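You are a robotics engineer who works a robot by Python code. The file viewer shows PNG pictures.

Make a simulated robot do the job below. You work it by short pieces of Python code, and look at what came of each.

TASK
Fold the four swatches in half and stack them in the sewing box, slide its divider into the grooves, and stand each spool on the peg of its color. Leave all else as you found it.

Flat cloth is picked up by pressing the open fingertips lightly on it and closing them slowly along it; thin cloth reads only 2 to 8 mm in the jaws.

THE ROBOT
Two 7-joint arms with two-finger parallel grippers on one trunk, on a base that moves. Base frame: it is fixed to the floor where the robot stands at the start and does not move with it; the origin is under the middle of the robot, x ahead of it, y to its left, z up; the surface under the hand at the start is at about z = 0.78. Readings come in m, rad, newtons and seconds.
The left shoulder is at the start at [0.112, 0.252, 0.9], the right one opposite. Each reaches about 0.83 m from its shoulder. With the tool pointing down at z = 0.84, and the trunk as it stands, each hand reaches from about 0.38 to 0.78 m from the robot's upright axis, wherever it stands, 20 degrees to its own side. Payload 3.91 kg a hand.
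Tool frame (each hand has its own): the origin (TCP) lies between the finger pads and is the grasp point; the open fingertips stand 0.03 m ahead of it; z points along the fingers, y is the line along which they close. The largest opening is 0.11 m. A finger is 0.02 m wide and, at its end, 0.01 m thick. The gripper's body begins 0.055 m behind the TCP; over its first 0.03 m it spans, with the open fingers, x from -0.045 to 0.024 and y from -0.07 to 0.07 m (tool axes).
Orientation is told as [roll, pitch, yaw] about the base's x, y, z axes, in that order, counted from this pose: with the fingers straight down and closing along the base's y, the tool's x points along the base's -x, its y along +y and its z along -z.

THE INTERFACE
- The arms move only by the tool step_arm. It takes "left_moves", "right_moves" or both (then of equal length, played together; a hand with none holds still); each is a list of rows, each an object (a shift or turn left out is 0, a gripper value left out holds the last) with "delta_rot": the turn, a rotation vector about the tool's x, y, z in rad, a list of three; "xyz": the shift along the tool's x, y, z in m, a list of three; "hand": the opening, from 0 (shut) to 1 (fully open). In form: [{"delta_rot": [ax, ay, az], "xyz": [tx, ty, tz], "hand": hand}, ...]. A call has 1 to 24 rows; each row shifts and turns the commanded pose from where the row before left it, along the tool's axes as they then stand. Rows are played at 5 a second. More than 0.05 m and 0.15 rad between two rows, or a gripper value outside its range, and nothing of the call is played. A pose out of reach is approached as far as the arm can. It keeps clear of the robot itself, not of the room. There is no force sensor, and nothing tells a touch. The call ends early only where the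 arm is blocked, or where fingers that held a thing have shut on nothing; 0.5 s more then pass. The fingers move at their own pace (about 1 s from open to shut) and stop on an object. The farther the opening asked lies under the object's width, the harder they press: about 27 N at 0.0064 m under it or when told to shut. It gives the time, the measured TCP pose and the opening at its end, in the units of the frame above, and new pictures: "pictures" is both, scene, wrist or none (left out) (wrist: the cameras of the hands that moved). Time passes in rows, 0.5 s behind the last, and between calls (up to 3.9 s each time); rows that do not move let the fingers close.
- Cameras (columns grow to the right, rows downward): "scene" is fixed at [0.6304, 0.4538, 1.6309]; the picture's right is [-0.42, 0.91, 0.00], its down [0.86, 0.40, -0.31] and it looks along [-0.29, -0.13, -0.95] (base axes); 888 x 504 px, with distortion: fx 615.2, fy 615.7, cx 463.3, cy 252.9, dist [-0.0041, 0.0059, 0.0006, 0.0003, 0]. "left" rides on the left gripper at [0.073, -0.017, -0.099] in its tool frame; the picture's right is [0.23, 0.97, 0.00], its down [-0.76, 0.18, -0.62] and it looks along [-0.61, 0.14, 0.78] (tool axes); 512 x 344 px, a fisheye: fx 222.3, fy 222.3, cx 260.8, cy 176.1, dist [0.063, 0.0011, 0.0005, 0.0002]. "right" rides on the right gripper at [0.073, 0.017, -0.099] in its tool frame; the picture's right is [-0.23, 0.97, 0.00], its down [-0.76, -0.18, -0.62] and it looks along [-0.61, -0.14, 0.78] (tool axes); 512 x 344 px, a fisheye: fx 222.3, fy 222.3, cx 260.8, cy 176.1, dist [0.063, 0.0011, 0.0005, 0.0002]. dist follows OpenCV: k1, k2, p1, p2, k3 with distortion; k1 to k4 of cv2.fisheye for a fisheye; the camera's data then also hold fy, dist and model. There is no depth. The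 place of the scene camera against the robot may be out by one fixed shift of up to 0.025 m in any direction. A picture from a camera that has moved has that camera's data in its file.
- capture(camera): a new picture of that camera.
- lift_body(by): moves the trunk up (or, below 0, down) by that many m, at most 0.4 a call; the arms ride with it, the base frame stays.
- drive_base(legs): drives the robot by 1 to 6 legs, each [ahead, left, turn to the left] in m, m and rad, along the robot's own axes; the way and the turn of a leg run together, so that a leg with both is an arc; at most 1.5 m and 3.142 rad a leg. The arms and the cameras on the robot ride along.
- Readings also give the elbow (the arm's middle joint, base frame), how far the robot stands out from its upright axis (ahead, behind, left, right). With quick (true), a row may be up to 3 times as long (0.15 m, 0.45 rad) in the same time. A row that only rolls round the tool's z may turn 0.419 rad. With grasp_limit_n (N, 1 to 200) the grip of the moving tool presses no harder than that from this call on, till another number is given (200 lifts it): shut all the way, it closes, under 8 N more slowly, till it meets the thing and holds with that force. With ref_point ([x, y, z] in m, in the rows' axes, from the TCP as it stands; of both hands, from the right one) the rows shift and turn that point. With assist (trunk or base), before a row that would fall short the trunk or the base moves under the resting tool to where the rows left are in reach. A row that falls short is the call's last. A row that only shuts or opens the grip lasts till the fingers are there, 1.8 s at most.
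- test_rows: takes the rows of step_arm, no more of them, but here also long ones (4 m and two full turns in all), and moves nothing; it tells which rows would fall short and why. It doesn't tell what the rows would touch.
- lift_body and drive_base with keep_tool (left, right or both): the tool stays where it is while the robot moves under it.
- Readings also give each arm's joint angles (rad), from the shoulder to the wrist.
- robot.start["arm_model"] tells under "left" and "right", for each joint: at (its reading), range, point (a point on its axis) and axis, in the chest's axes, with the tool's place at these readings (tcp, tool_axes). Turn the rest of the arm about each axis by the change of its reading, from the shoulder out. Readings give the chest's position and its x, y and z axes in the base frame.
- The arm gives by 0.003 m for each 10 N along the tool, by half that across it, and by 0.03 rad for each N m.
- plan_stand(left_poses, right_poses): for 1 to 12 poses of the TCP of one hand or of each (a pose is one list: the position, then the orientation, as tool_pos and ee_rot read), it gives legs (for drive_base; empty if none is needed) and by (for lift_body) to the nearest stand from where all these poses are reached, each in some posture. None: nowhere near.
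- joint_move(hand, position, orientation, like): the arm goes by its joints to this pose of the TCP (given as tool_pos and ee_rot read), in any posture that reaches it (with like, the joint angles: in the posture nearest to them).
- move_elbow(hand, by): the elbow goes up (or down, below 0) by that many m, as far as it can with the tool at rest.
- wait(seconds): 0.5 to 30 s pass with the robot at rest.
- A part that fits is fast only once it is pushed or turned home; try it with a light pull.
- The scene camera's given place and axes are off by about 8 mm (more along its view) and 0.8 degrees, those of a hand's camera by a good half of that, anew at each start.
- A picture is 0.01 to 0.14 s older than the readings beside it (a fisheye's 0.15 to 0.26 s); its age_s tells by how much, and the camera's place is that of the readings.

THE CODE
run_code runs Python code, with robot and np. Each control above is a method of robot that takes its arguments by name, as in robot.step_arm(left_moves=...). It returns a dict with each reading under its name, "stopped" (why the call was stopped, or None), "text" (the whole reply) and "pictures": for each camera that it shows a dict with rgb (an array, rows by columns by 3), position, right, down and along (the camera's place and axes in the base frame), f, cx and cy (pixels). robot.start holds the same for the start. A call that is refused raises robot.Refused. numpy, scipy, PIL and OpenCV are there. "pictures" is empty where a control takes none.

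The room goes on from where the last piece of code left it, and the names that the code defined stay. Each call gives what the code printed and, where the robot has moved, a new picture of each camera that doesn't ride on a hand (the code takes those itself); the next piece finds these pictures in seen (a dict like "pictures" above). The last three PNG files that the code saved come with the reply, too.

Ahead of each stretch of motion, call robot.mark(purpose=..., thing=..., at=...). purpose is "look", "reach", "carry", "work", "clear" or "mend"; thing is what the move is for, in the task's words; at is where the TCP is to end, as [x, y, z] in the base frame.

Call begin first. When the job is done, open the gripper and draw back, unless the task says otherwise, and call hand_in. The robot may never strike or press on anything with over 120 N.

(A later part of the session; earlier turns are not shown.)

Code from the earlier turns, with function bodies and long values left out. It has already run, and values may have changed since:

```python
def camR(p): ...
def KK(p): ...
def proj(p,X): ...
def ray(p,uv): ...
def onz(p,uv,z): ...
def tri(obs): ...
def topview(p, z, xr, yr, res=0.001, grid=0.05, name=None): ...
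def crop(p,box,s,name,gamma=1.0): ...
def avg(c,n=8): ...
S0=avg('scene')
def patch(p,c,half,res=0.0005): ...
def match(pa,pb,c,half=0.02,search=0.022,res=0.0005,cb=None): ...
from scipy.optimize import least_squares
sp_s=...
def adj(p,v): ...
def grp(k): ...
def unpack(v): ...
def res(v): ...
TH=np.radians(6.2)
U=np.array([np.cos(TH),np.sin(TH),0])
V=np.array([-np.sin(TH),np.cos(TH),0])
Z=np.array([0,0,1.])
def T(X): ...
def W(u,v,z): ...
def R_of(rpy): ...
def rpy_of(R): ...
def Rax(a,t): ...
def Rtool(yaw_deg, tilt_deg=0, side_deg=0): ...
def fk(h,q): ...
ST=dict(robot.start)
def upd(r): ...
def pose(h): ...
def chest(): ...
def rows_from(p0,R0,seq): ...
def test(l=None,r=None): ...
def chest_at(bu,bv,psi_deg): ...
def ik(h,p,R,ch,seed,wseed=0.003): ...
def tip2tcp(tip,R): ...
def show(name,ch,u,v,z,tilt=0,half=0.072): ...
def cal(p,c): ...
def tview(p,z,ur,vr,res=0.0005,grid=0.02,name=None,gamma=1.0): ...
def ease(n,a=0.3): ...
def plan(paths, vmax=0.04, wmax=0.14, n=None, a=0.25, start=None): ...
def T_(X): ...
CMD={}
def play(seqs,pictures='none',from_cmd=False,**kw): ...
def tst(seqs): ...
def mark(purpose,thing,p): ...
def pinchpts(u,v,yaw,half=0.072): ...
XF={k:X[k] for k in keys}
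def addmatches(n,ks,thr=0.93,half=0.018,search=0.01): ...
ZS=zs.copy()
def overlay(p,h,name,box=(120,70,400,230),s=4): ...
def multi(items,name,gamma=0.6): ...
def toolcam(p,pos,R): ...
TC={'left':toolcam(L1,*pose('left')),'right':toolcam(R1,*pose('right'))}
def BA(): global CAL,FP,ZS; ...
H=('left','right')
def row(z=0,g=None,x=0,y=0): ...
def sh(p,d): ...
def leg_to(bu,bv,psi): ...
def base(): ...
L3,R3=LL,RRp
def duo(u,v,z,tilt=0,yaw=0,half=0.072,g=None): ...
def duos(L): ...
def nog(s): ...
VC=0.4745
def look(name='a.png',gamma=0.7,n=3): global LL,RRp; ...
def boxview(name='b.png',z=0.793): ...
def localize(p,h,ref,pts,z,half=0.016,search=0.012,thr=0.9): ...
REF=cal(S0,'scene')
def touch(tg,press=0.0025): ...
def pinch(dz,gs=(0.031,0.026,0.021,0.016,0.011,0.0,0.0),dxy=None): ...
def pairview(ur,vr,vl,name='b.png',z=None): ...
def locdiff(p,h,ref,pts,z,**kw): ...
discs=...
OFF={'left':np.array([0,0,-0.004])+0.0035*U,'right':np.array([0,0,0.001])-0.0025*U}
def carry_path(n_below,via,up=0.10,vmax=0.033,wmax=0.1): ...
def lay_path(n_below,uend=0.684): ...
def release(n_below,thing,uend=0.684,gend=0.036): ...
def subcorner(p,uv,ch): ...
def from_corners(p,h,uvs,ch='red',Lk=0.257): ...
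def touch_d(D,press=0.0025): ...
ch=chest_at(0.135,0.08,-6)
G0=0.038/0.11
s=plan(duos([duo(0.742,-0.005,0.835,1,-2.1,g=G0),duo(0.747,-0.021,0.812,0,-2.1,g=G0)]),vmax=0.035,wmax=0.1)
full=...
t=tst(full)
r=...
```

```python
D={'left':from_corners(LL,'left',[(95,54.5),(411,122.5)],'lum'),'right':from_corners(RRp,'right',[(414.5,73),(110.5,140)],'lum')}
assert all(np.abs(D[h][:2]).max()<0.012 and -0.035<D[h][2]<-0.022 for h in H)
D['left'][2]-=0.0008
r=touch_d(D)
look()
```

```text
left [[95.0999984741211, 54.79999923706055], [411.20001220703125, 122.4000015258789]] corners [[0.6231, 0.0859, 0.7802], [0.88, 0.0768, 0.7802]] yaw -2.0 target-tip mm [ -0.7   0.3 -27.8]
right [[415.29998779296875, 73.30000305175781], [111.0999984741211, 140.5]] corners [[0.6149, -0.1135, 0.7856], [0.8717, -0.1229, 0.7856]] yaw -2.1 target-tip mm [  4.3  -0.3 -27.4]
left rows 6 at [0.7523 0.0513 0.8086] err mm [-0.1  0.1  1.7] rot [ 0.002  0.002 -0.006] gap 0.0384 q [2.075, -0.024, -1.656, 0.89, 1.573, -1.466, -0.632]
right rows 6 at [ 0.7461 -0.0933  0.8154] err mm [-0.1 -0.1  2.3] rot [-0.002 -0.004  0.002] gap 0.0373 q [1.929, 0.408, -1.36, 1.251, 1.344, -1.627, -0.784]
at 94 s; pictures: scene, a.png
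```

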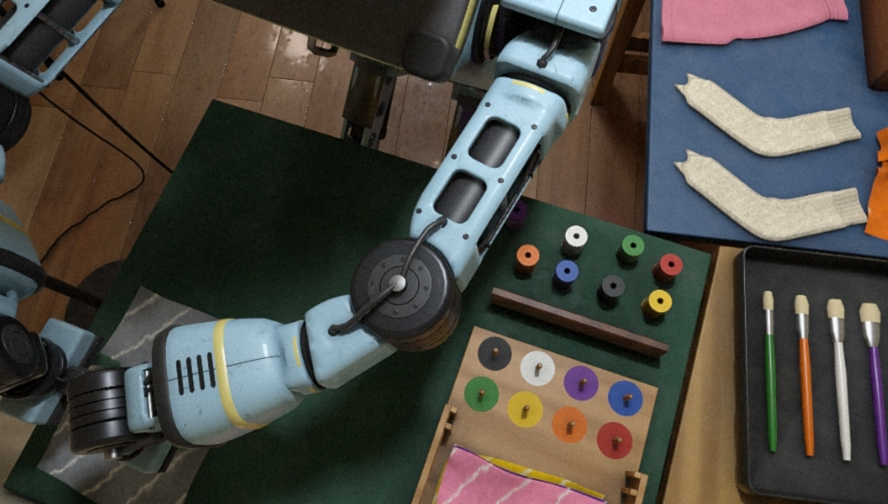

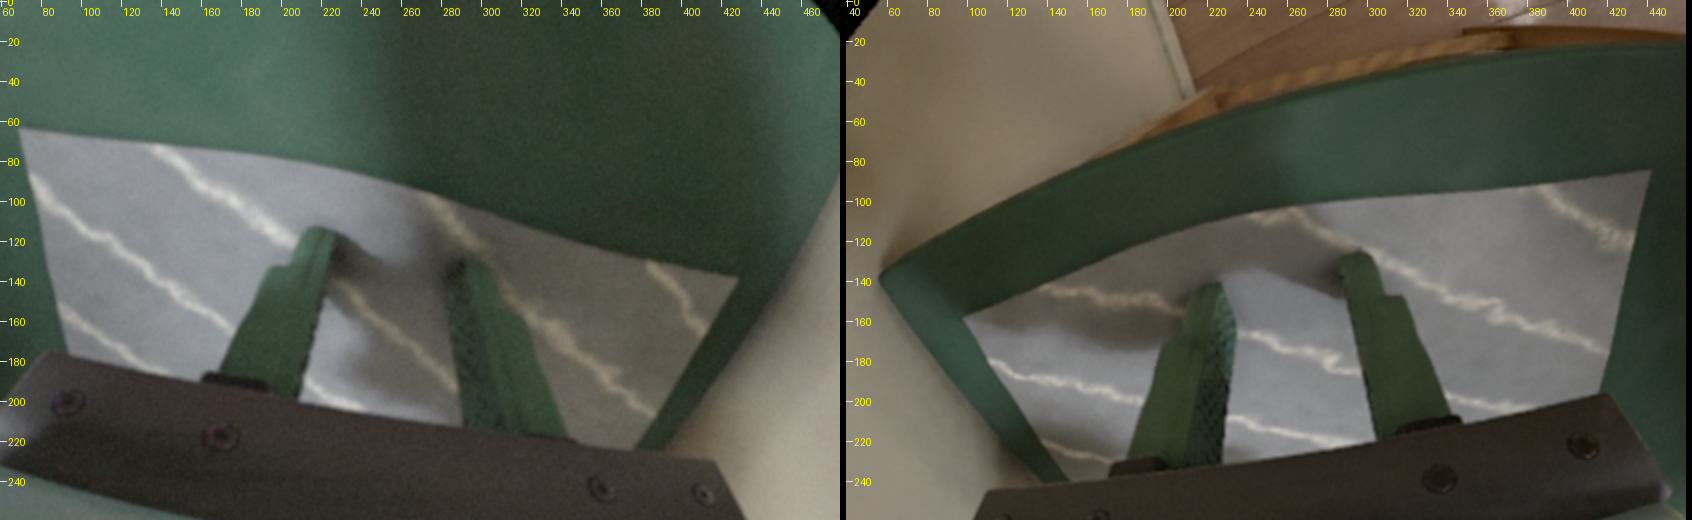

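```python
mark('work','grey swatch',CMD['left'][0])
pinch({'left':-0.001,'right':-0.0003})
look()
print(T(onz(cal(LL,'left'),[subcorner(LL,(86,64),'lum'),subcorner(LL,(417,135),'lum')],0.7795)),T(onz(cal(RRp,'right'),[subcorner(RRp,(423,87),'lum'),subcorner(RRp,(110,152),'lum')],0.7853)))
```

```text
left None [0.7519 0.0509 0.8085] give [-0.6 -0.4  2.6] 0.0025
right None [ 0.7461 -0.0924  0.8155] give [-0.1  0.8  2.7] 0.0025
[[0.6345 0.0846 0.7795]
 [0.8674 0.0758 0.7795]] [[ 0.6301 -0.1146  0.7853]
 [ 0.858  -0.1225  0.7853]]
at 101 s; pictures: scene, a.png
```

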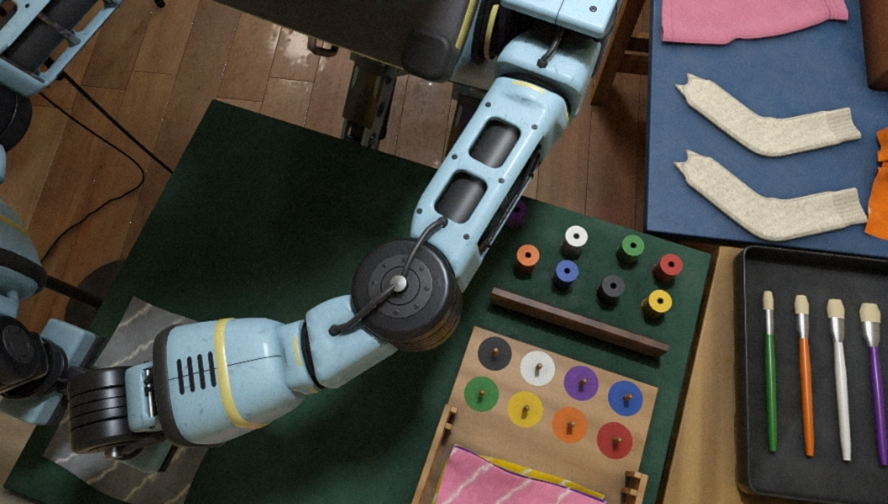

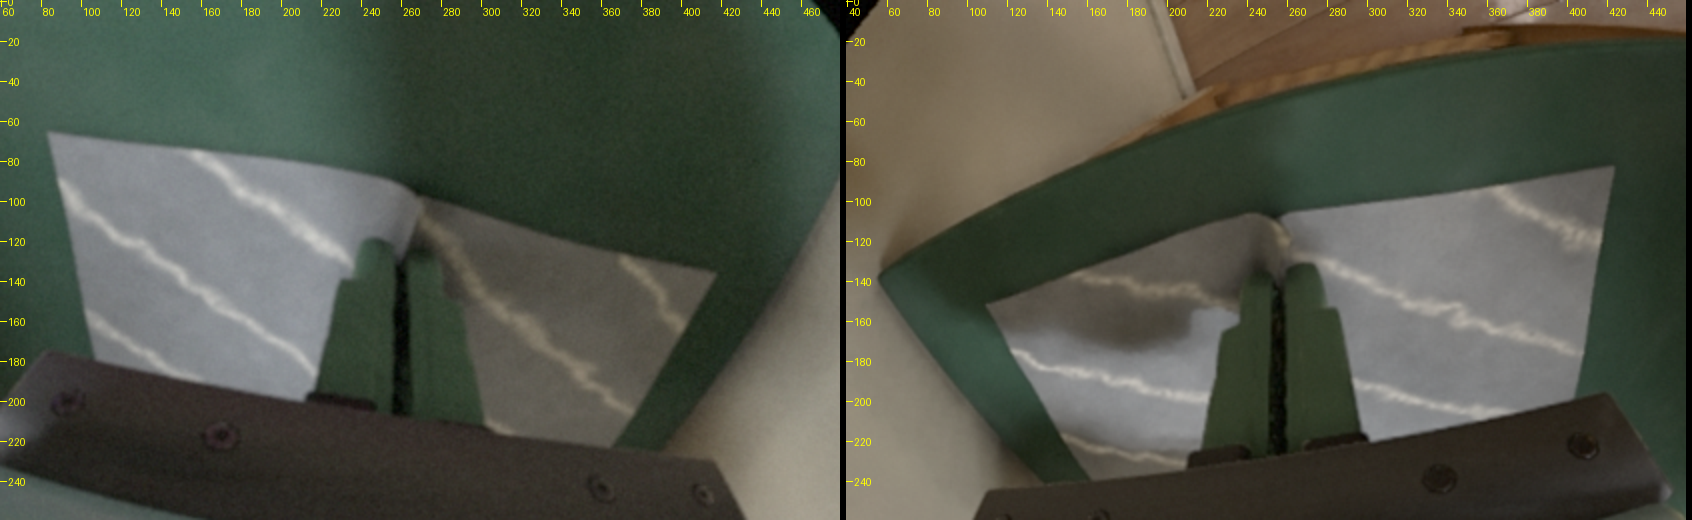

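```python
def emu(S,seqs):
    x,y,th=ST['robot x, y, heading'];Rc_=Rax(Z,th);Rs=Rax(Z,TH+np.radians(S[2]));M=Rc_@Rs.T
    return tst({h:[(np.array([x,y,0])+M@(p-W(S[0],S[1],0)),M@R,None) for p,R,g in w] for h,w in seqs.items()})
SP={c:T(XF['sp_'+c])[:2] for c in sp_s};print(SP)
PEG={'black':(0.5412,0.3841),'white':(0.5412,0.4436),'purple':(0.5412,0.503),'blue':(0.5412,0.5625),'green':(0.5965,0.3843),'yellow':(0.5965,0.4436),'orange':(0.5965,0.503),'red':(0.5965,0.5625)}
for S_ in[(0.075,0.2,22),(0.085,0.19,20),(0.07,0.17,25),(0.03,0.17,8)]:
    print(S_)
    b=[duo(0.6,0.3,0.97,15,10),duo(0.70,0.40,0.972,30,4),duo(0.775,VC,0.965,44),duo(0.793,VC,0.907,46),duo(0.744,VC,0.865,38),duo(0.687,VC,0.815,30),duo(0.655,VC,0.897,12)]
    print(' box',emu(S_,duos(b)))
    park=(W(0.56,0.0,0.95),Rtool(60),None)
    l=[(W(0.55,0.40,0.95),Rtool(-90),None),(W(0.47,0.474,0.838),Rtool(-90),None),(W(0.641,0.474,0.91),Rtool(-90),None),(W(0.641,0.474,0.84),Rtool(-90),None),(W(0.6,0.474,0.91),Rtool(-45),None)]
    for c in['yellow','red','green','white','purple']:
        l+=[(W(*SP[c],0.90),Rtool(0),None),(W(*SP[c],0.833),Rtool(0),None),(W(*PEG[c],0.91),Rtool(0),None)]
    print(' rest',emu(S_,{'left':l,'right':[park]*len(l)}))
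```

```text
{'purple': array([0.3475, 0.3511]), 'white': array([0.3583, 0.4397]), 'green': array([0.3459, 0.5162]), 'red': array([0.3554, 0.5711]), 'orange': array([0.4058, 0.3854]), 'blue': array([0.4097, 0.4414]), 'black': array([0.4095, 0.5051]), 'yellow': array([0.4095, 0.5686])}
(0.075, 0.2, 22)
 box every row is in reach
 rest every row is in reach
(0.085, 0.19, 20)
 box every row is in reach
 rest every row is in reach
(0.07, 0.17, 25)
 box every row is in reach
 rest every row is in reach
(0.03, 0.17, 8)
 box right hand would fall short: row 3, 4, 5, 6, 7 (row 3: the arm would meet the robot's body; short by 0.082 m and 0.209 rad; no clear posture reaches the last pose from here; it does with the base 0.071 m ahead and 0.071 to the left and the trunk moved by -0.15; with assist the robot looks for a place from which the rows are in reach)
 rest every row is in reach
at 101 s; pictures: scene
```

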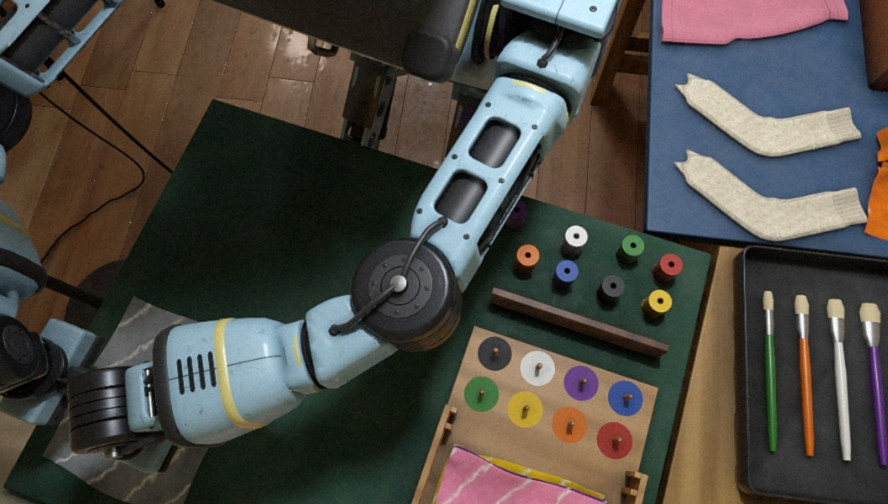

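```python
up={h:(CMD[h][0]+Z*0.10,CMD[h][1],None) for h in H}
s=nog(plan(duos([up,duo(0.752,-0.015,0.974,14,-12)]),vmax=0.028,wmax=0.09,start=CMD))
t=tst(s);print(len(s['left']),t)
mark('carry','grey swatch',duo(0.688,VC,0.815,30)['left'][0])
if t.startswith('every'):
    r=play(s,from_cmd=True)
    if all(ST[h+'_finger_gap']>0.0015 for h in H):
        r=upd(robot.drive_base(legs=[leg_to(0.078,0.19,21)]));print(r['stopped'],base(),[T(pose(h)[0]) for h in H])
    look()
```

```text
8 every row is in reach
left rows 8 at [0.7631 0.0571 0.9995] err mm [-0.2  0.2  0.4] rot [-0.     0.005 -0.005] gap 0.0025 q [2.409, 0.079, -1.571, 1.089, 1.611, -1.553, -0.707]
right rows 8 at [ 0.7271 -0.0837  1.0039] err mm [-0.3  0.2 -0.2] rot [ 0.002  0.001 -0.004] gap 0.0025 q [2.231, 0.466, -1.271, 1.499, 1.391, -1.815, -0.436]
None [ 0.0784  0.1875 20.8   ] [array([0.6653, 0.412 , 0.999 ]), array([0.691 , 0.2689, 1.0042])]
at 107 s; pictures: scene, a.png
```

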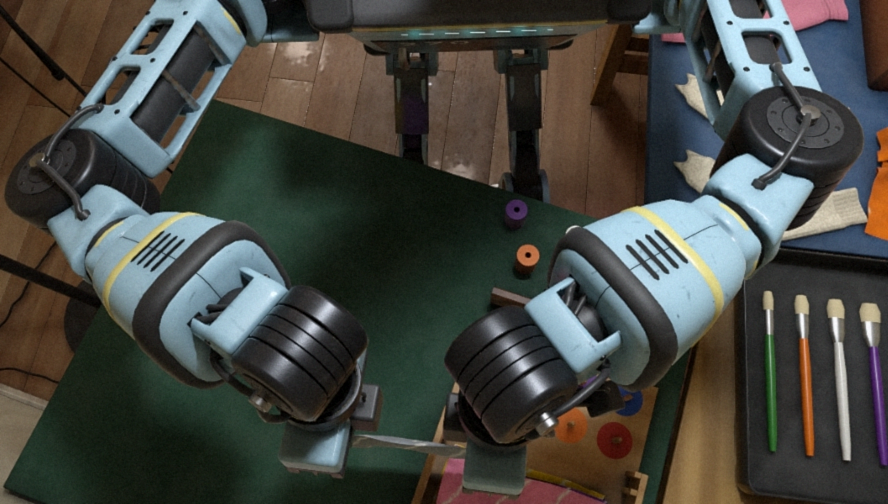

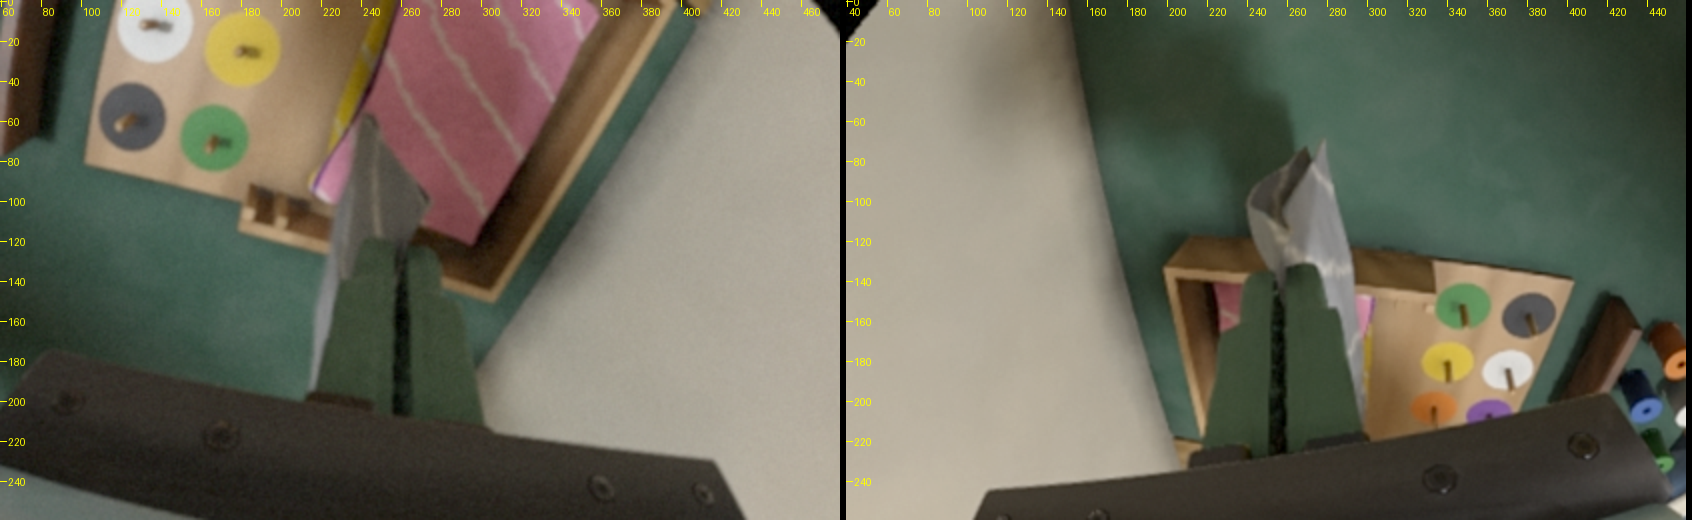

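```python
print(locdiff(LL,'left',REF,discs,ZS[1]),locdiff(RRp,'right',REF,discs,ZS[1]))
CMD={h:pose(h) for h in H}
s=carry_path(3,[],up=0,vmax=0.025,wmax=0.08)
t=tst(s);print(len(s['left']),t, min(w[0][2] for w in s['left'][:6]))
print([T(p+0.03*R[:,2]-OFF['left']).round(3).tolist() for p,R,g in s['left']])
```

```text
[[-4.2, -2.1], [-4.3, -2.6]] [[-1.8, -2.8], [-2.8, -2.7]]
12 every row is in reach 0.9919899280534277
[[0.674, 0.423, 0.974], [0.685, 0.442, 0.974], [0.701, 0.467, 0.974], [0.716, 0.491, 0.973], [0.73, 0.51, 0.972], [0.742, 0.526, 0.97], [0.754, 0.538, 0.968], [0.766, 0.545, 0.965], [0.776, 0.546, 0.962], [0.783, 0.546, 0.946], [0.788, 0.546, 0.931], [0.79, 0.546, 0.923]]
at 107 s; pictures: scene
```

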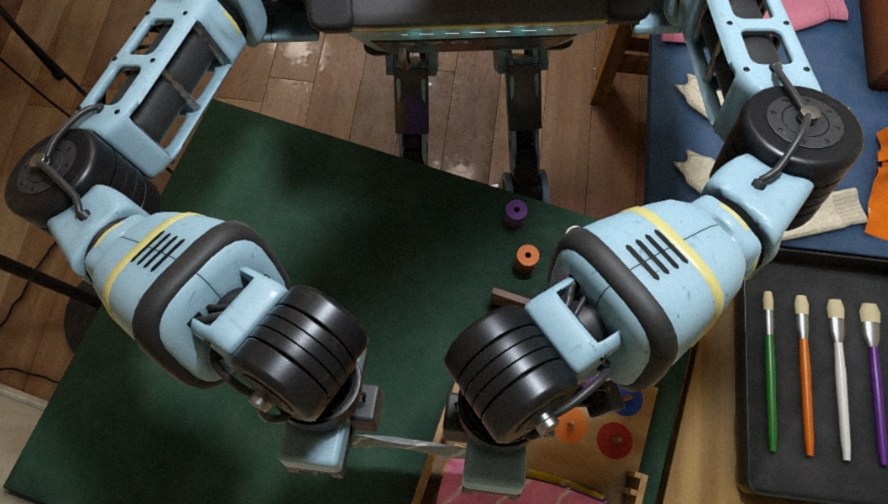

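```python
OFF['right']=np.array([0,0,0.001])-0.0005*U
s=carry_path(3,[],up=0,vmax=0.025,wmax=0.08)
r=play(s);look()
for z in(0.805,0.815):
    print(z,T(onz(cal(RRp,'right'),[(334,66)],z)).tolist(),T(onz(cal(LL,'left'),[(173,47)],z)).tolist())
```

```text
left rows 12 at [0.7717 0.5464 0.9403] err mm [-0.6 -0.1  0.1] rot [ 0.    -0.004 -0.   ] gap 0.0025 q [2.192, 0.295, -1.581, 1.045, 1.253, -0.878, -1.059]
right rows 12 at [0.7682 0.4026 0.9448] err mm [-0.1  0.1 -0.4] rot [-0.003 -0.002 -0.   ] gap 0.0025 q [2.19, 0.079, -1.55, 1.11, 0.822, -1.482, -0.154]
0.805 [[0.7978, 0.3796, 0.805]] [[0.7895, 0.5783, 0.805]]
0.815 [[0.7922, 0.3771, 0.815]] [[0.7847, 0.58, 0.815]]
at 111 s; pictures: scene, a.png
```

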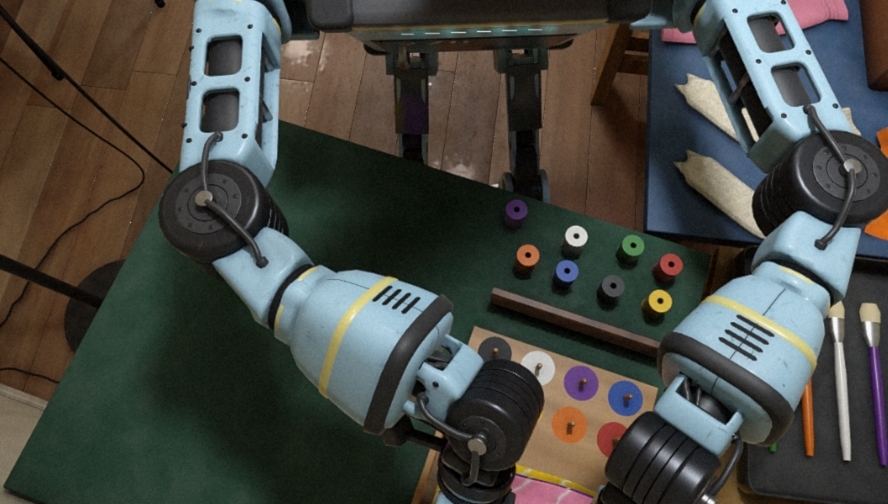

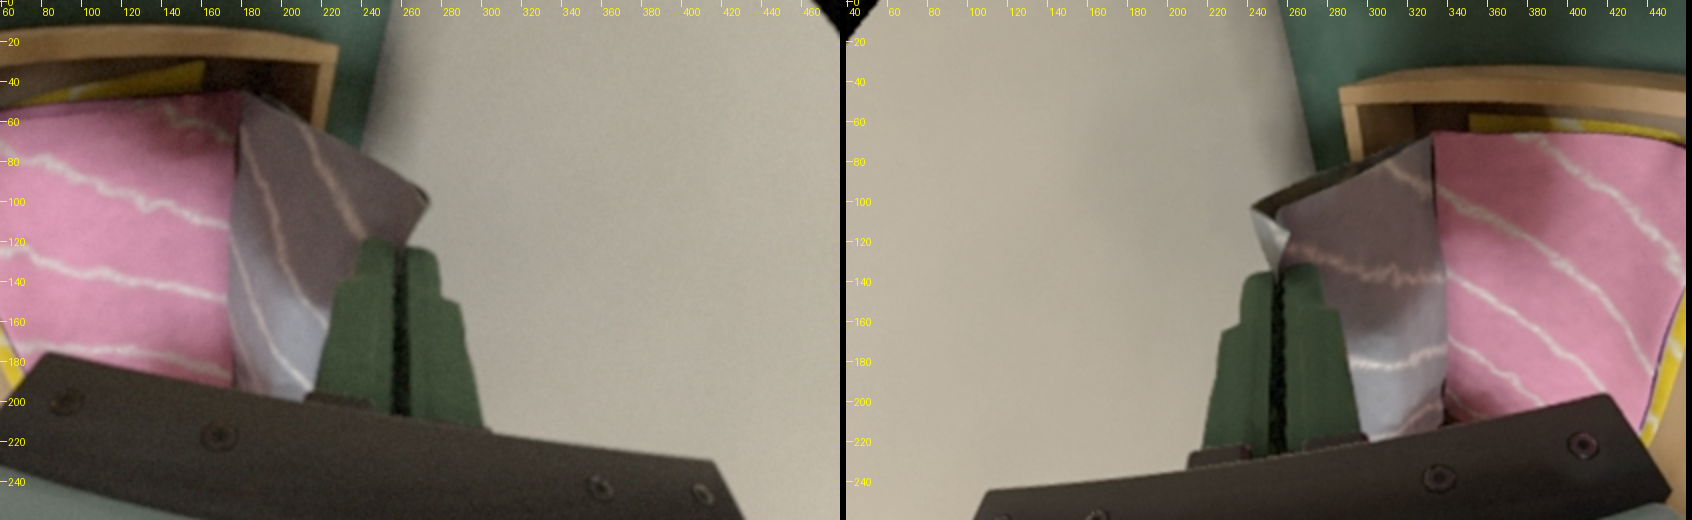

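```python
s=lay_path(3.6,0.687);print(tst(s))
r=play(s,from_cmd=True)
look()
```

```text
every row is in reach
left rows 12 at [0.6752 0.5461 0.839 ] err mm [-0.3 -0.4 -0. ] rot [0.005 0.    0.002] gap 0.0025 q [2.126, 0.471, -1.676, 1.393, 1.253, -1.025, -0.908]
right rows 12 at [0.6712 0.4025 0.8441] err mm [-0.3 -0.   0.1] rot [-0.003 -0.001  0.004] gap 0.0023 q [2.03, 0.112, -1.527, 1.342, 0.927, -1.587, 0.014]
at 114 s; pictures: scene, a.png
```

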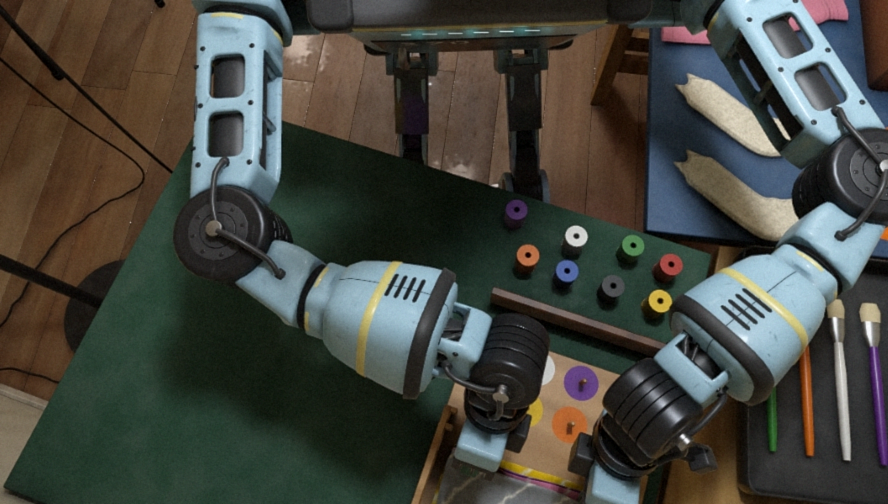

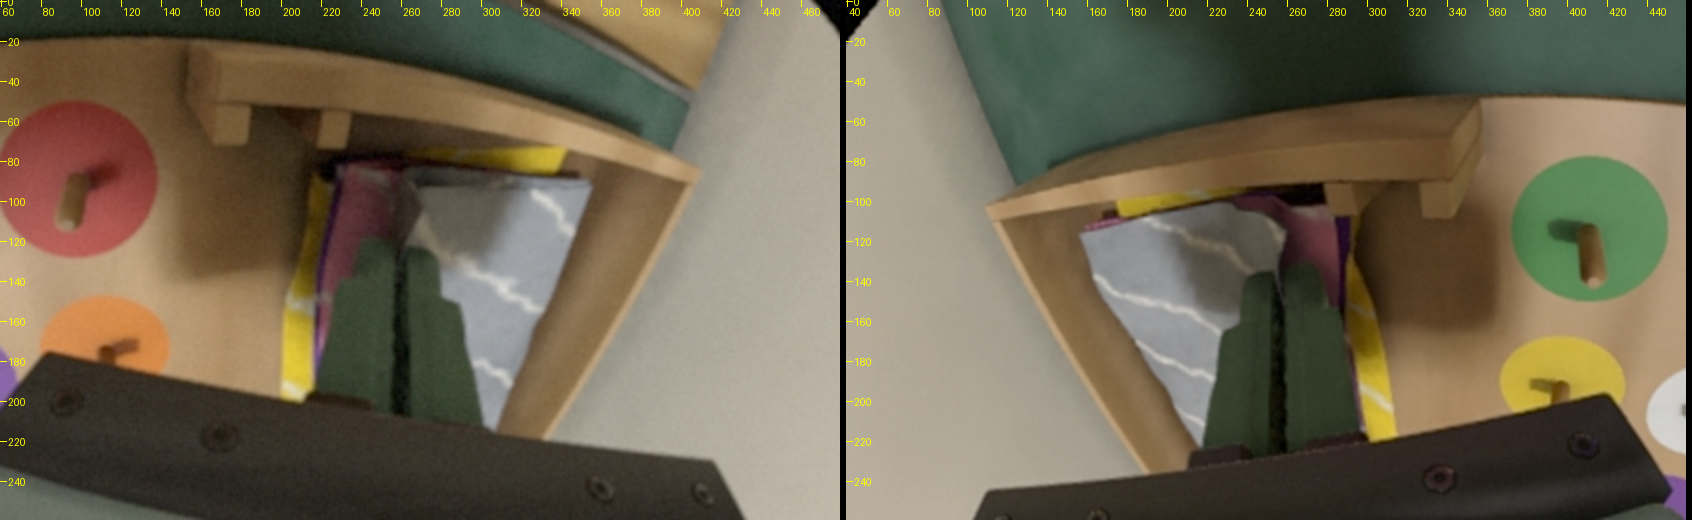

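```python
r=release(3.6,'grey swatch',uend=0.687,gend=0.034)
look(n=6);boxview(z=0.803)
L6,R6=LL,RRp;P6={h:pose(h) for h in H}
```

```text
left rows 7 at [0.6524 0.5466 0.9249] err mm [0.1 0.1 0.8] rot [-0.002 -0.002  0.004] gap 0.0345 q [2.279, 0.374, -1.613, 1.194, 1.592, -1.433, -1.11]
right rows 7 at [0.6474 0.4025 0.9297] err mm [-0.9  0.   0.6] rot [0.002 0.002 0.002] gap 0.0345 q [2.119, 0.077, -1.311, 1.208, 1.241, -1.777, -0.138]
at 115 s; pictures: scene, a.png, b.png
```

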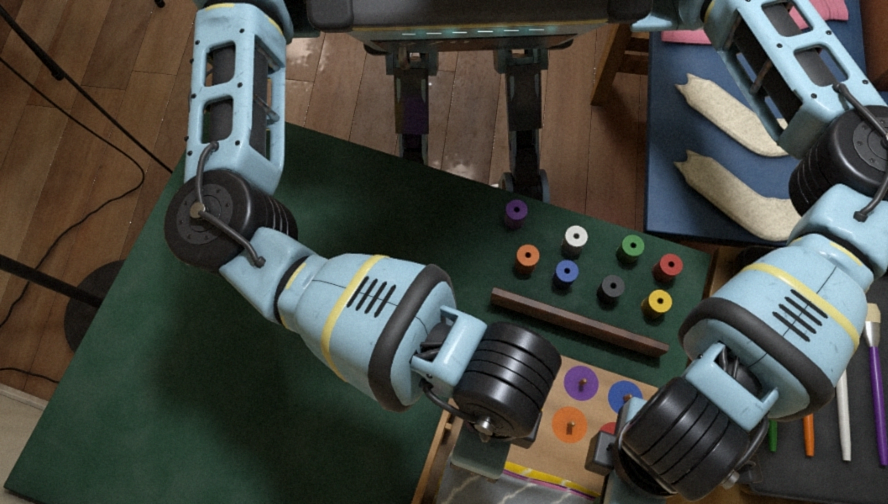

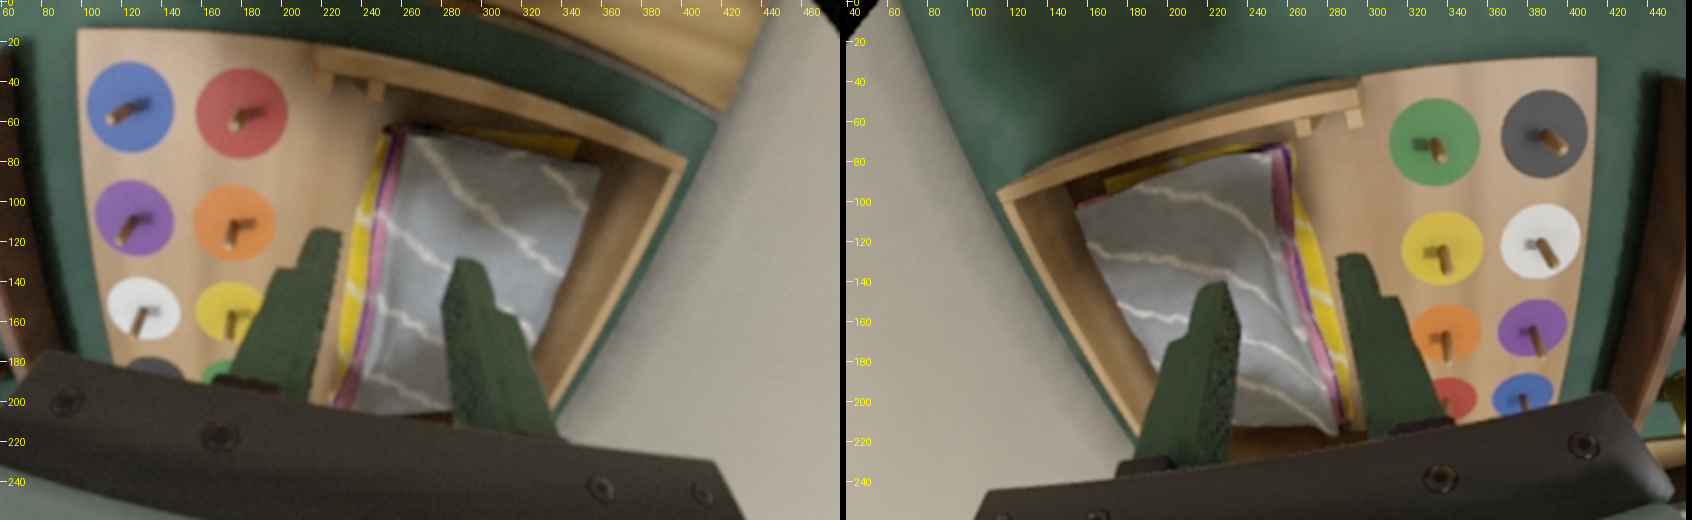

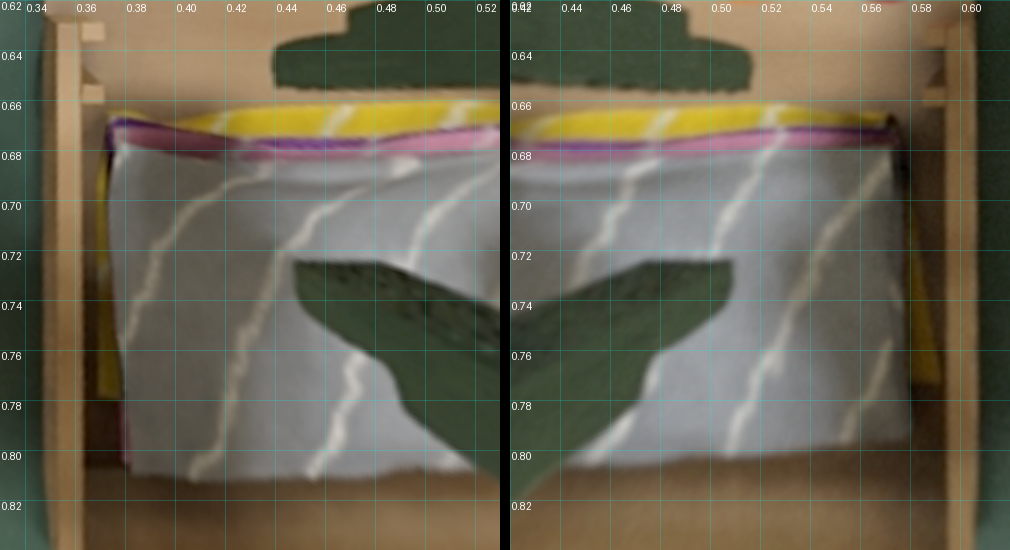

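```python
S6=avg('scene',8)
multi([(S0,(480,275,530,325),10),(S0,(630,325,680,375),10),(S6,(480,275,530,325),10)],'a.png',0.55)
multi([(S0,(425,395,475,450),10),(S0,(610,455,660,504),10),(L3,(165,0,225,70),8)],'b.png',0.7)
multi([(L6,(205,10,275,70),10),(R6,(245,25,315,85),10)],'c.png',0.7)
```

```text
at 115 s; pictures: a.png, b.png, c.png
```

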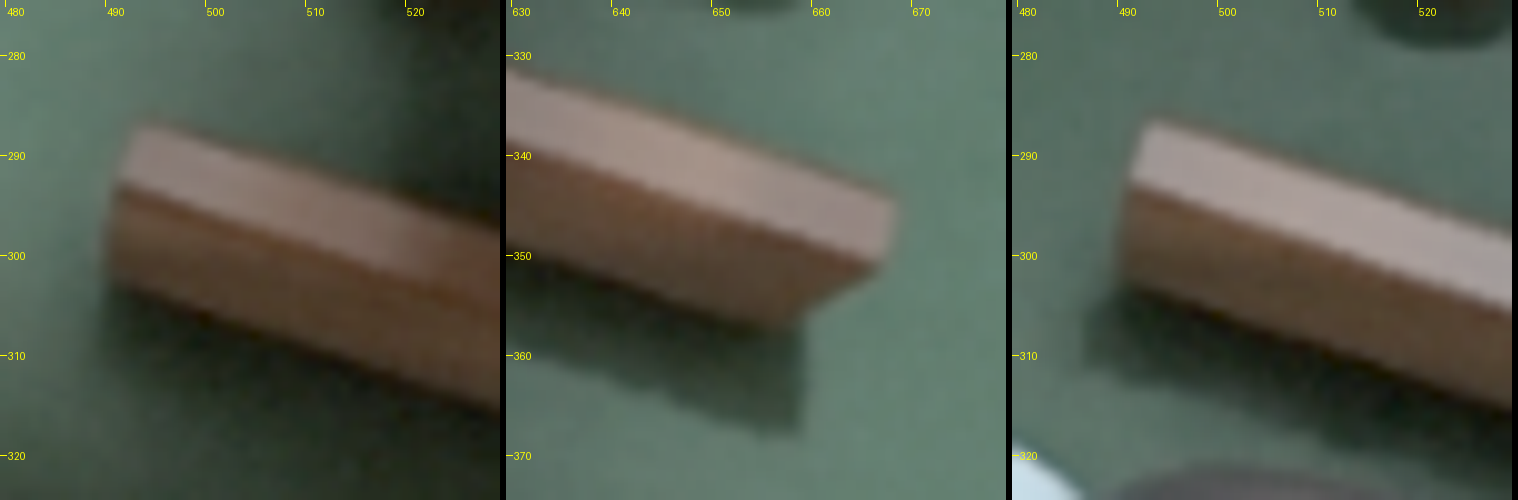

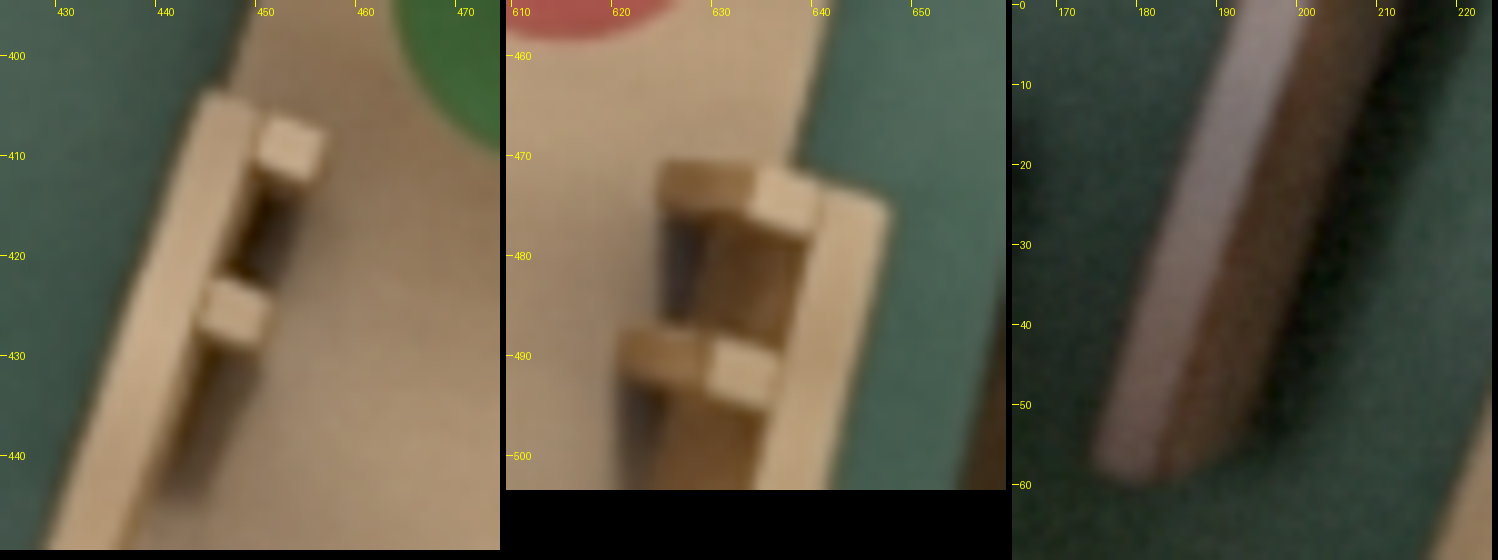

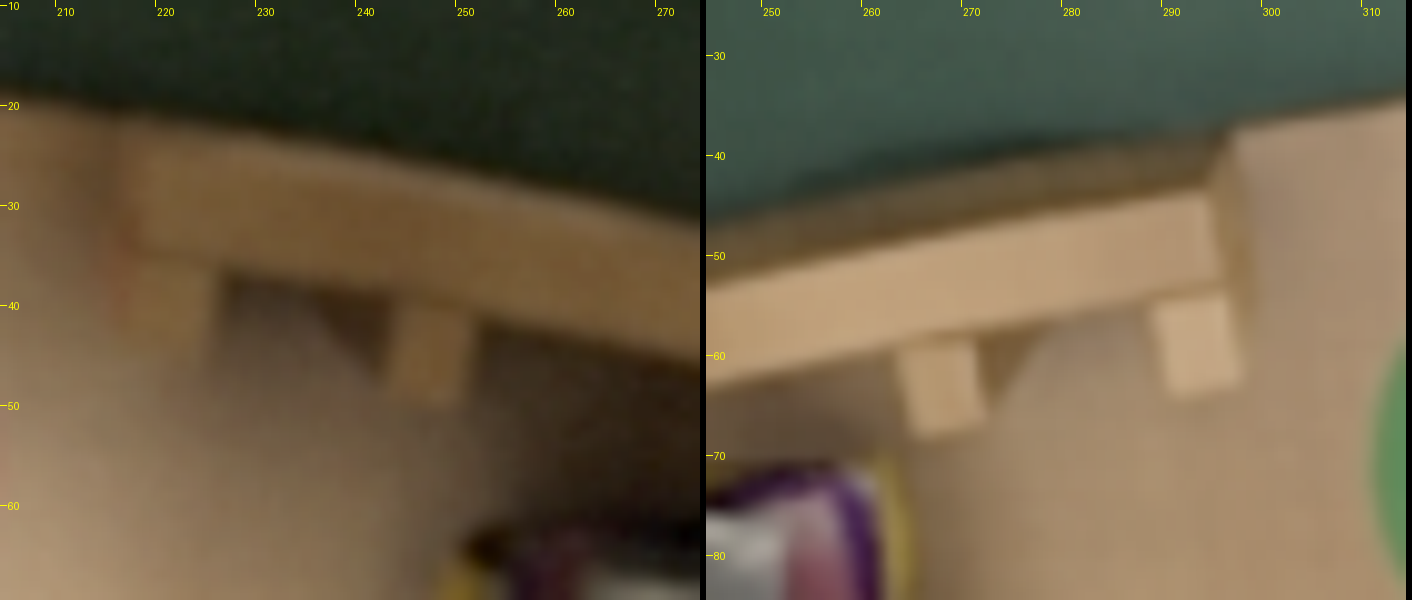

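```python
def zfromvert(p,top,bot,zb):
    B=onz(p,bot,zb)[0];d=ray(p,top)[0];c=p['position'];t=((B-c)[:2]@d[:2])/(d[:2]@d[:2]);return (c+t*d)[2]
print('div top z',zfromvert(REF,(491.0,292.4),(489.4,302.3),0.7825),zfromvert(REF,(666.8,351),(657.5,357.7),0.7825))
for z in(0.824,0.828):
    print(z,T(onz(REF,[(493.1,285.9),(491.0,292.4),(668.6,344.3),(666.8,351)],z)).tolist())
print('L3 tri',[ (T(a),e) for a,e in [tri([(REF,(493.1,285.9)),(sh(cal(L3,'left'),-0.003*U-0.0005*V),(174.3,58))])]])
print('wall z',zfromvert(REF,(635.3,470.7),(625.2,470.2),0.790),zfromvert(REF,(630.8,487.6),(621.3,487.0),0.790))
zw=0.836
print('R groove',T(onz(REF,[(449.7,410.8),(455.3,413),(446.1,421.7),(451.8,423.6)],zw)).tolist())
print('L groove',T(onz(REF,[(633.8,476),(639.9,478.1),(630.8,487.6),(637,489.6)],zw)).tolist())
print('L6',T(onz(cal(L6,'left'),[(226.8,36.5),(225.3,45.5),(243.8,39.3),(242.8,49)],zw)).tolist())
print('R6',T(onz(cal(R6,'right'),[(288.8,54.8),(290.8,64.5),(271.2,58.2),(272.8,67)],zw)).tolist())
```

```text
div top z 0.8370133097249766 0.8261318135924748
0.824 [[0.4629, 0.355, 0.824], [0.4723, 0.3552, 0.824], [0.463, 0.5926, 0.824], [0.4722, 0.5924, 0.824]]
0.828 [[0.464, 0.3552, 0.828], [0.4733, 0.3553, 0.828], [0.4641, 0.5916, 0.828], [0.4732, 0.5914, 0.828]]
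L3 tri [(array([0.4663, 0.3554, 0.8341]), [array([-0.2,  0.5]), array([-0.5, -0.2])])]
wall z 0.8380358307554713 0.8354667160077671
R groove [[0.6338, 0.3546, 0.836], [0.6341, 0.3619, 0.836], [0.6474, 0.3547, 0.836], [0.6472, 0.362, 0.836]]
L groove [[0.6332, 0.5862, 0.836], [0.6332, 0.5936, 0.836], [0.6469, 0.586, 0.836], [0.6467, 0.5934, 0.836]]
L6 [[0.6357, 0.5966, 0.836], [0.6358, 0.5896, 0.836], [0.6488, 0.5968, 0.836], [0.6497, 0.5892, 0.836]]
R6 [[0.6326, 0.3572, 0.836], [0.6324, 0.3653, 0.836], [0.6472, 0.3575, 0.836], [0.6474, 0.365, 0.836]]
at 115 s; pictures: none, as the robot has not moved
```

```python
def camat(h,p,R):
    tc=cal(TC[h],h);q=dict(tc);q['position']=p+R@tc['position']
    for k in('right','down','along'): q[k]=R@tc[k]
    return q
for pk in[(W(0.575,0.19,0.90),Rtool(90,0,25)),(W(0.575,0.19,0.91),Rtool(90,0,32))]:
    c=camat('right',*pk);print(T(c['position']),proj(c,[W(*PEG[k],0.815) for k in('black','green','blue','red')]+[W(0.64,0.358,0.836),W(0.64,0.59,0.836),W(*PEG['blue'],0.89)]).round(0).tolist())
PARK=(W(0.575,0.19,0.91),Rtool(90,0,30),1.0)
RD=Rtool(-90)
s=plan({'left':[(W(0.54,0.535,0.915),Rtool(-90,3),None),(W(0.4725,0.527,0.875),RD,0.034/0.11)],'right':[(W(0.60,0.27,0.925),Rtool(90,3,18),0.7),PARK]},vmax=0.03,wmax=0.1,start=CMD)
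print(len(s['left']),tst(s))
```

```text
[0.5582 0.0826 0.9576] [[303.0, 177.0], [267.0, 184.0], [306.0, 211.0], [281.0, 216.0], [235.0, 195.0], [266.0, 230.0], [312.0, 245.0]]
[0.5582 0.0763 0.954 ] [[299.0, 154.0], [263.0, 161.0], [301.0, 187.0], [277.0, 191.0], [232.0, 173.0], [262.0, 206.0], [307.0, 219.0]]
8 every row is in reach
at 115 s; pictures: scene
```

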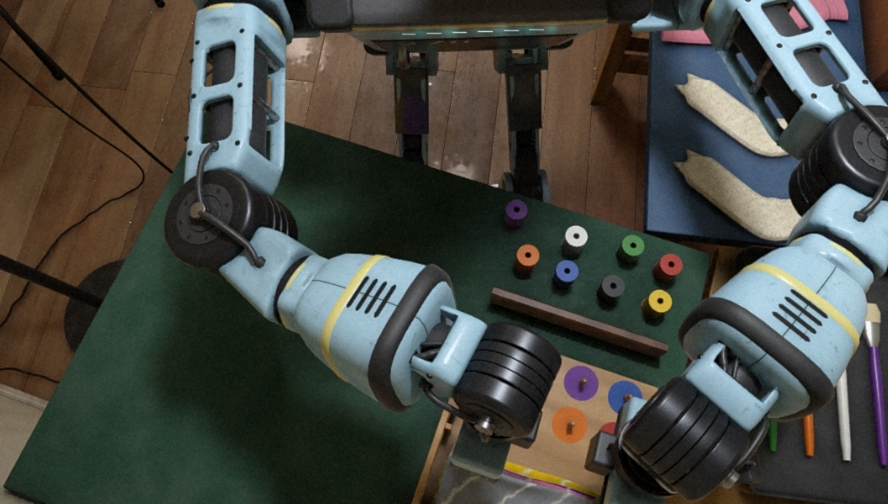

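```python
PARK=(W(0.58,0.24,0.90),Rtool(90,0,35),1.0)
c=camat('right',*PARK[:2]);print(T(c['position']),proj(c,[W(*PEG[k],0.815) for k in('black','green','blue','red')]+[W(0.64,0.358,0.836),W(0.64,0.59,0.836),W(*PEG['blue'],0.89)]).round(0).tolist())
s=plan({'left':[(W(0.54,0.535,0.915),Rtool(-90,3),None),(W(0.4725,0.527,0.875),RD,0.034/0.11)],'right':[(W(0.605,0.30,0.925),Rtool(90,4,22),0.7),PARK]},vmax=0.03,wmax=0.1,start=CMD)
t=tst(s);print(t)
mark('reach','divider',W(0.469,0.525,0.836))
if t.startswith('every'):
    r=play(s,from_cmd=True);look(n=6)
```

```text
[0.5632 0.1242 0.938 ] [[301.0, 137.0], [259.0, 146.0], [302.0, 176.0], [276.0, 181.0], [222.0, 161.0], [259.0, 197.0], [309.0, 212.0]]
every row is in reach
left rows 7 at [0.4722 0.5273 0.8759] err mm [-0.3  0.3  0.9] rot [ 0.003 -0.004  0.004] gap 0.0345 q [2.267, 0.714, -1.676, 1.915, 1.644, -1.518, -0.738]
right rows 7 at [0.5799 0.2398 0.9005] err mm [-0.1 -0.2  0.5] rot [ 0.  0. -0.] gap 0.1099 q [1.665, 0.848, -0.965, 2.107, 1.45, -1.312, -0.07]
at 118 s; pictures: scene, a.png
```

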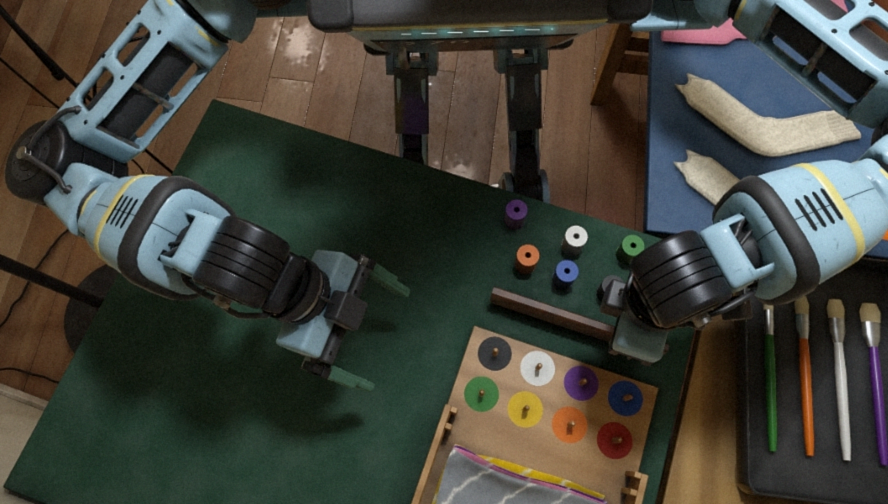

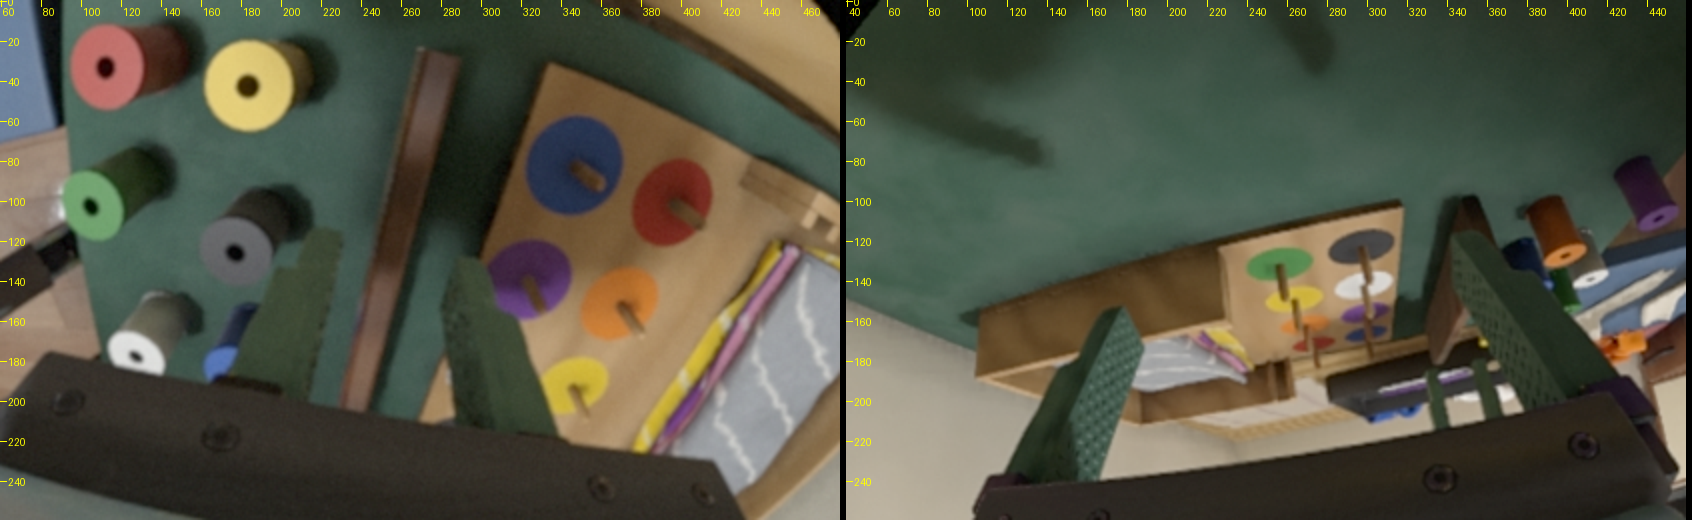

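```python
from scipy.ndimage import map_coordinates, gaussian_filter
def sample(p,X,sig=0.0):
    uv=proj(p,X);im=p['rgb'].astype(float)
    return np.stack([map_coordinates(im[...,k],[uv[:,1],uv[:,0]],order=1,mode='nearest') for k in range(3)],1),uv
def circ(p,c,z,r,span=0.005,it=3,angs=None,fixr=False,keep=0.0007,ret=False):
    # fits a circle in the plane z to the strongest colour edge near radius r
    c=np.array(c,float);A=np.radians(np.arange(0,360,6) if angs is None else angs)
    for i in range(it):
        rs=np.arange(max(r-span,0.0003),r+span,0.0002);dirs=np.cos(A)[:,None]*U+np.sin(A)[:,None]*V
        Xs=W(c[0],c[1],z)+dirs[:,None,:]*rs[None,:,None]
        col,uv=sample(p,Xs.reshape(-1,3));col=col.reshape(len(A),len(rs),3)
        col=gaussian_filter(col,(0,2.5,0),mode='nearest');g=np.linalg.norm(np.gradient(col,axis=1),axis=2)
        j=g.argmax(1);w=g.max(1);ok=(j>1)&(j<len(rs)-2)&(w>0.25*np.median(w))
        Pp=c+np.c_[np.cos(A),np.sin(A)][ok]*rs[j][ok][:,None]
        so=least_squares(lambda v:np.linalg.norm(Pp-v[:2],axis=1)-(r if fixr else v[2]),np.r_[c,r],loss='cauchy',f_scale=0.0003)
        c=so.x[:2];r=r if fixr else so.x[2];span=max(span*0.6,0.002)
    return c,r,np.mean(np.abs(so.fun)<keep)*ok.mean()
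for k in PEG:
    c,r_,q=circ(REF,PEG[k],ZS[1],0.0225);print('disc',k,c.round(4),round(r_,4),round(q,2));PEG[k]=c
for k in SP:
    c,r_,q=circ(REF,SP[k],ZS[2],0.004,span=0.003);print('hole',k,c.round(4),round(r_,4),round(q,2));SP[k]=c
L7=LL;c7=cal(L7,'left')
for k in('blue','red','orange','purple'):
    c,r_,q=circ(c7,PEG[k]+[0.003,0.002],ZS[1],0.0225);print('L disc',k,((c-PEG[k])*1000).round(1),round(r_,4),round(q,2))
for k in('red','yellow','green','black','white'):
    c,r_,q=circ(c7,SP[k]+[0.003,0.002],ZS[2],0.004,span=0.004);c2,r2,q2=circ(c7,c,ZS[2],0.015,span=0.003);print('L hole',k,((c-SP[k])*1000).round(1),round(r_,4),round(q,2),'top',((c2-SP[k])*1000).round(1),round(r2,4),round(q2,2))
tview(c7,0.829,(0.38,0.58),(0.38,0.62),0.00025,grid=0.01,name='a.png',gamma=0.6)
```

```text
disc black [0.5413 0.384 ] 0.0226 1.0
disc white [0.5412 0.4438] 0.023 1.0
disc purple [0.5411 0.5036] 0.0227 1.0
disc blue [0.5409 0.5635] 0.0227 1.0
disc green [0.5972 0.3842] 0.0227 1.0
disc yellow [0.597  0.4439] 0.0229 1.0
disc orange [0.5969 0.5037] 0.0227 1.0
disc red [0.5968 0.5636] 0.0227 1.0
hole purple [0.3477 0.3511] 0.0038 1.0
hole white [0.3584 0.4397] 0.0039 1.0
hole green [0.346  0.5163] 0.004 1.0
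hole red [0.3556 0.5711] 0.0038 1.0
hole orange [0.4059 0.3854] 0.004 1.0
hole blue [0.41   0.4413] 0.004 1.0
hole black [0.4099 0.505 ] 0.0042 1.0
hole yellow [0.4097 0.5688] 0.0039 1.0
L disc blue [1.3 2.3] 0.022 1.0
L disc red [-0.1  2.5] 0.022 0.97
L disc orange [-0.2  4. ] 0.0221 0.97
L disc purple [1.4 4. ] 0.0219 0.73
L hole red [5.7 2.2] 0.0037 1.0 top [5.7 2.2] 0.0148 1.0
L hole yellow [4.4 2.4] 0.0038 1.0 top [4.4 2.4] 0.0148 1.0
L hole green [5.9 3.6] 0.0036 1.0 top [6.3 3.6] 0.0146 0.97
L hole black [4.3 4.4] 0.0036 1.0 top [4.5 4.3] 0.0146 0.87
L hole white [5.  2.6] 0.0058 0.58 top [5.7 5.8] 0.015 0.73
at 118 s; pictures: a.png
```

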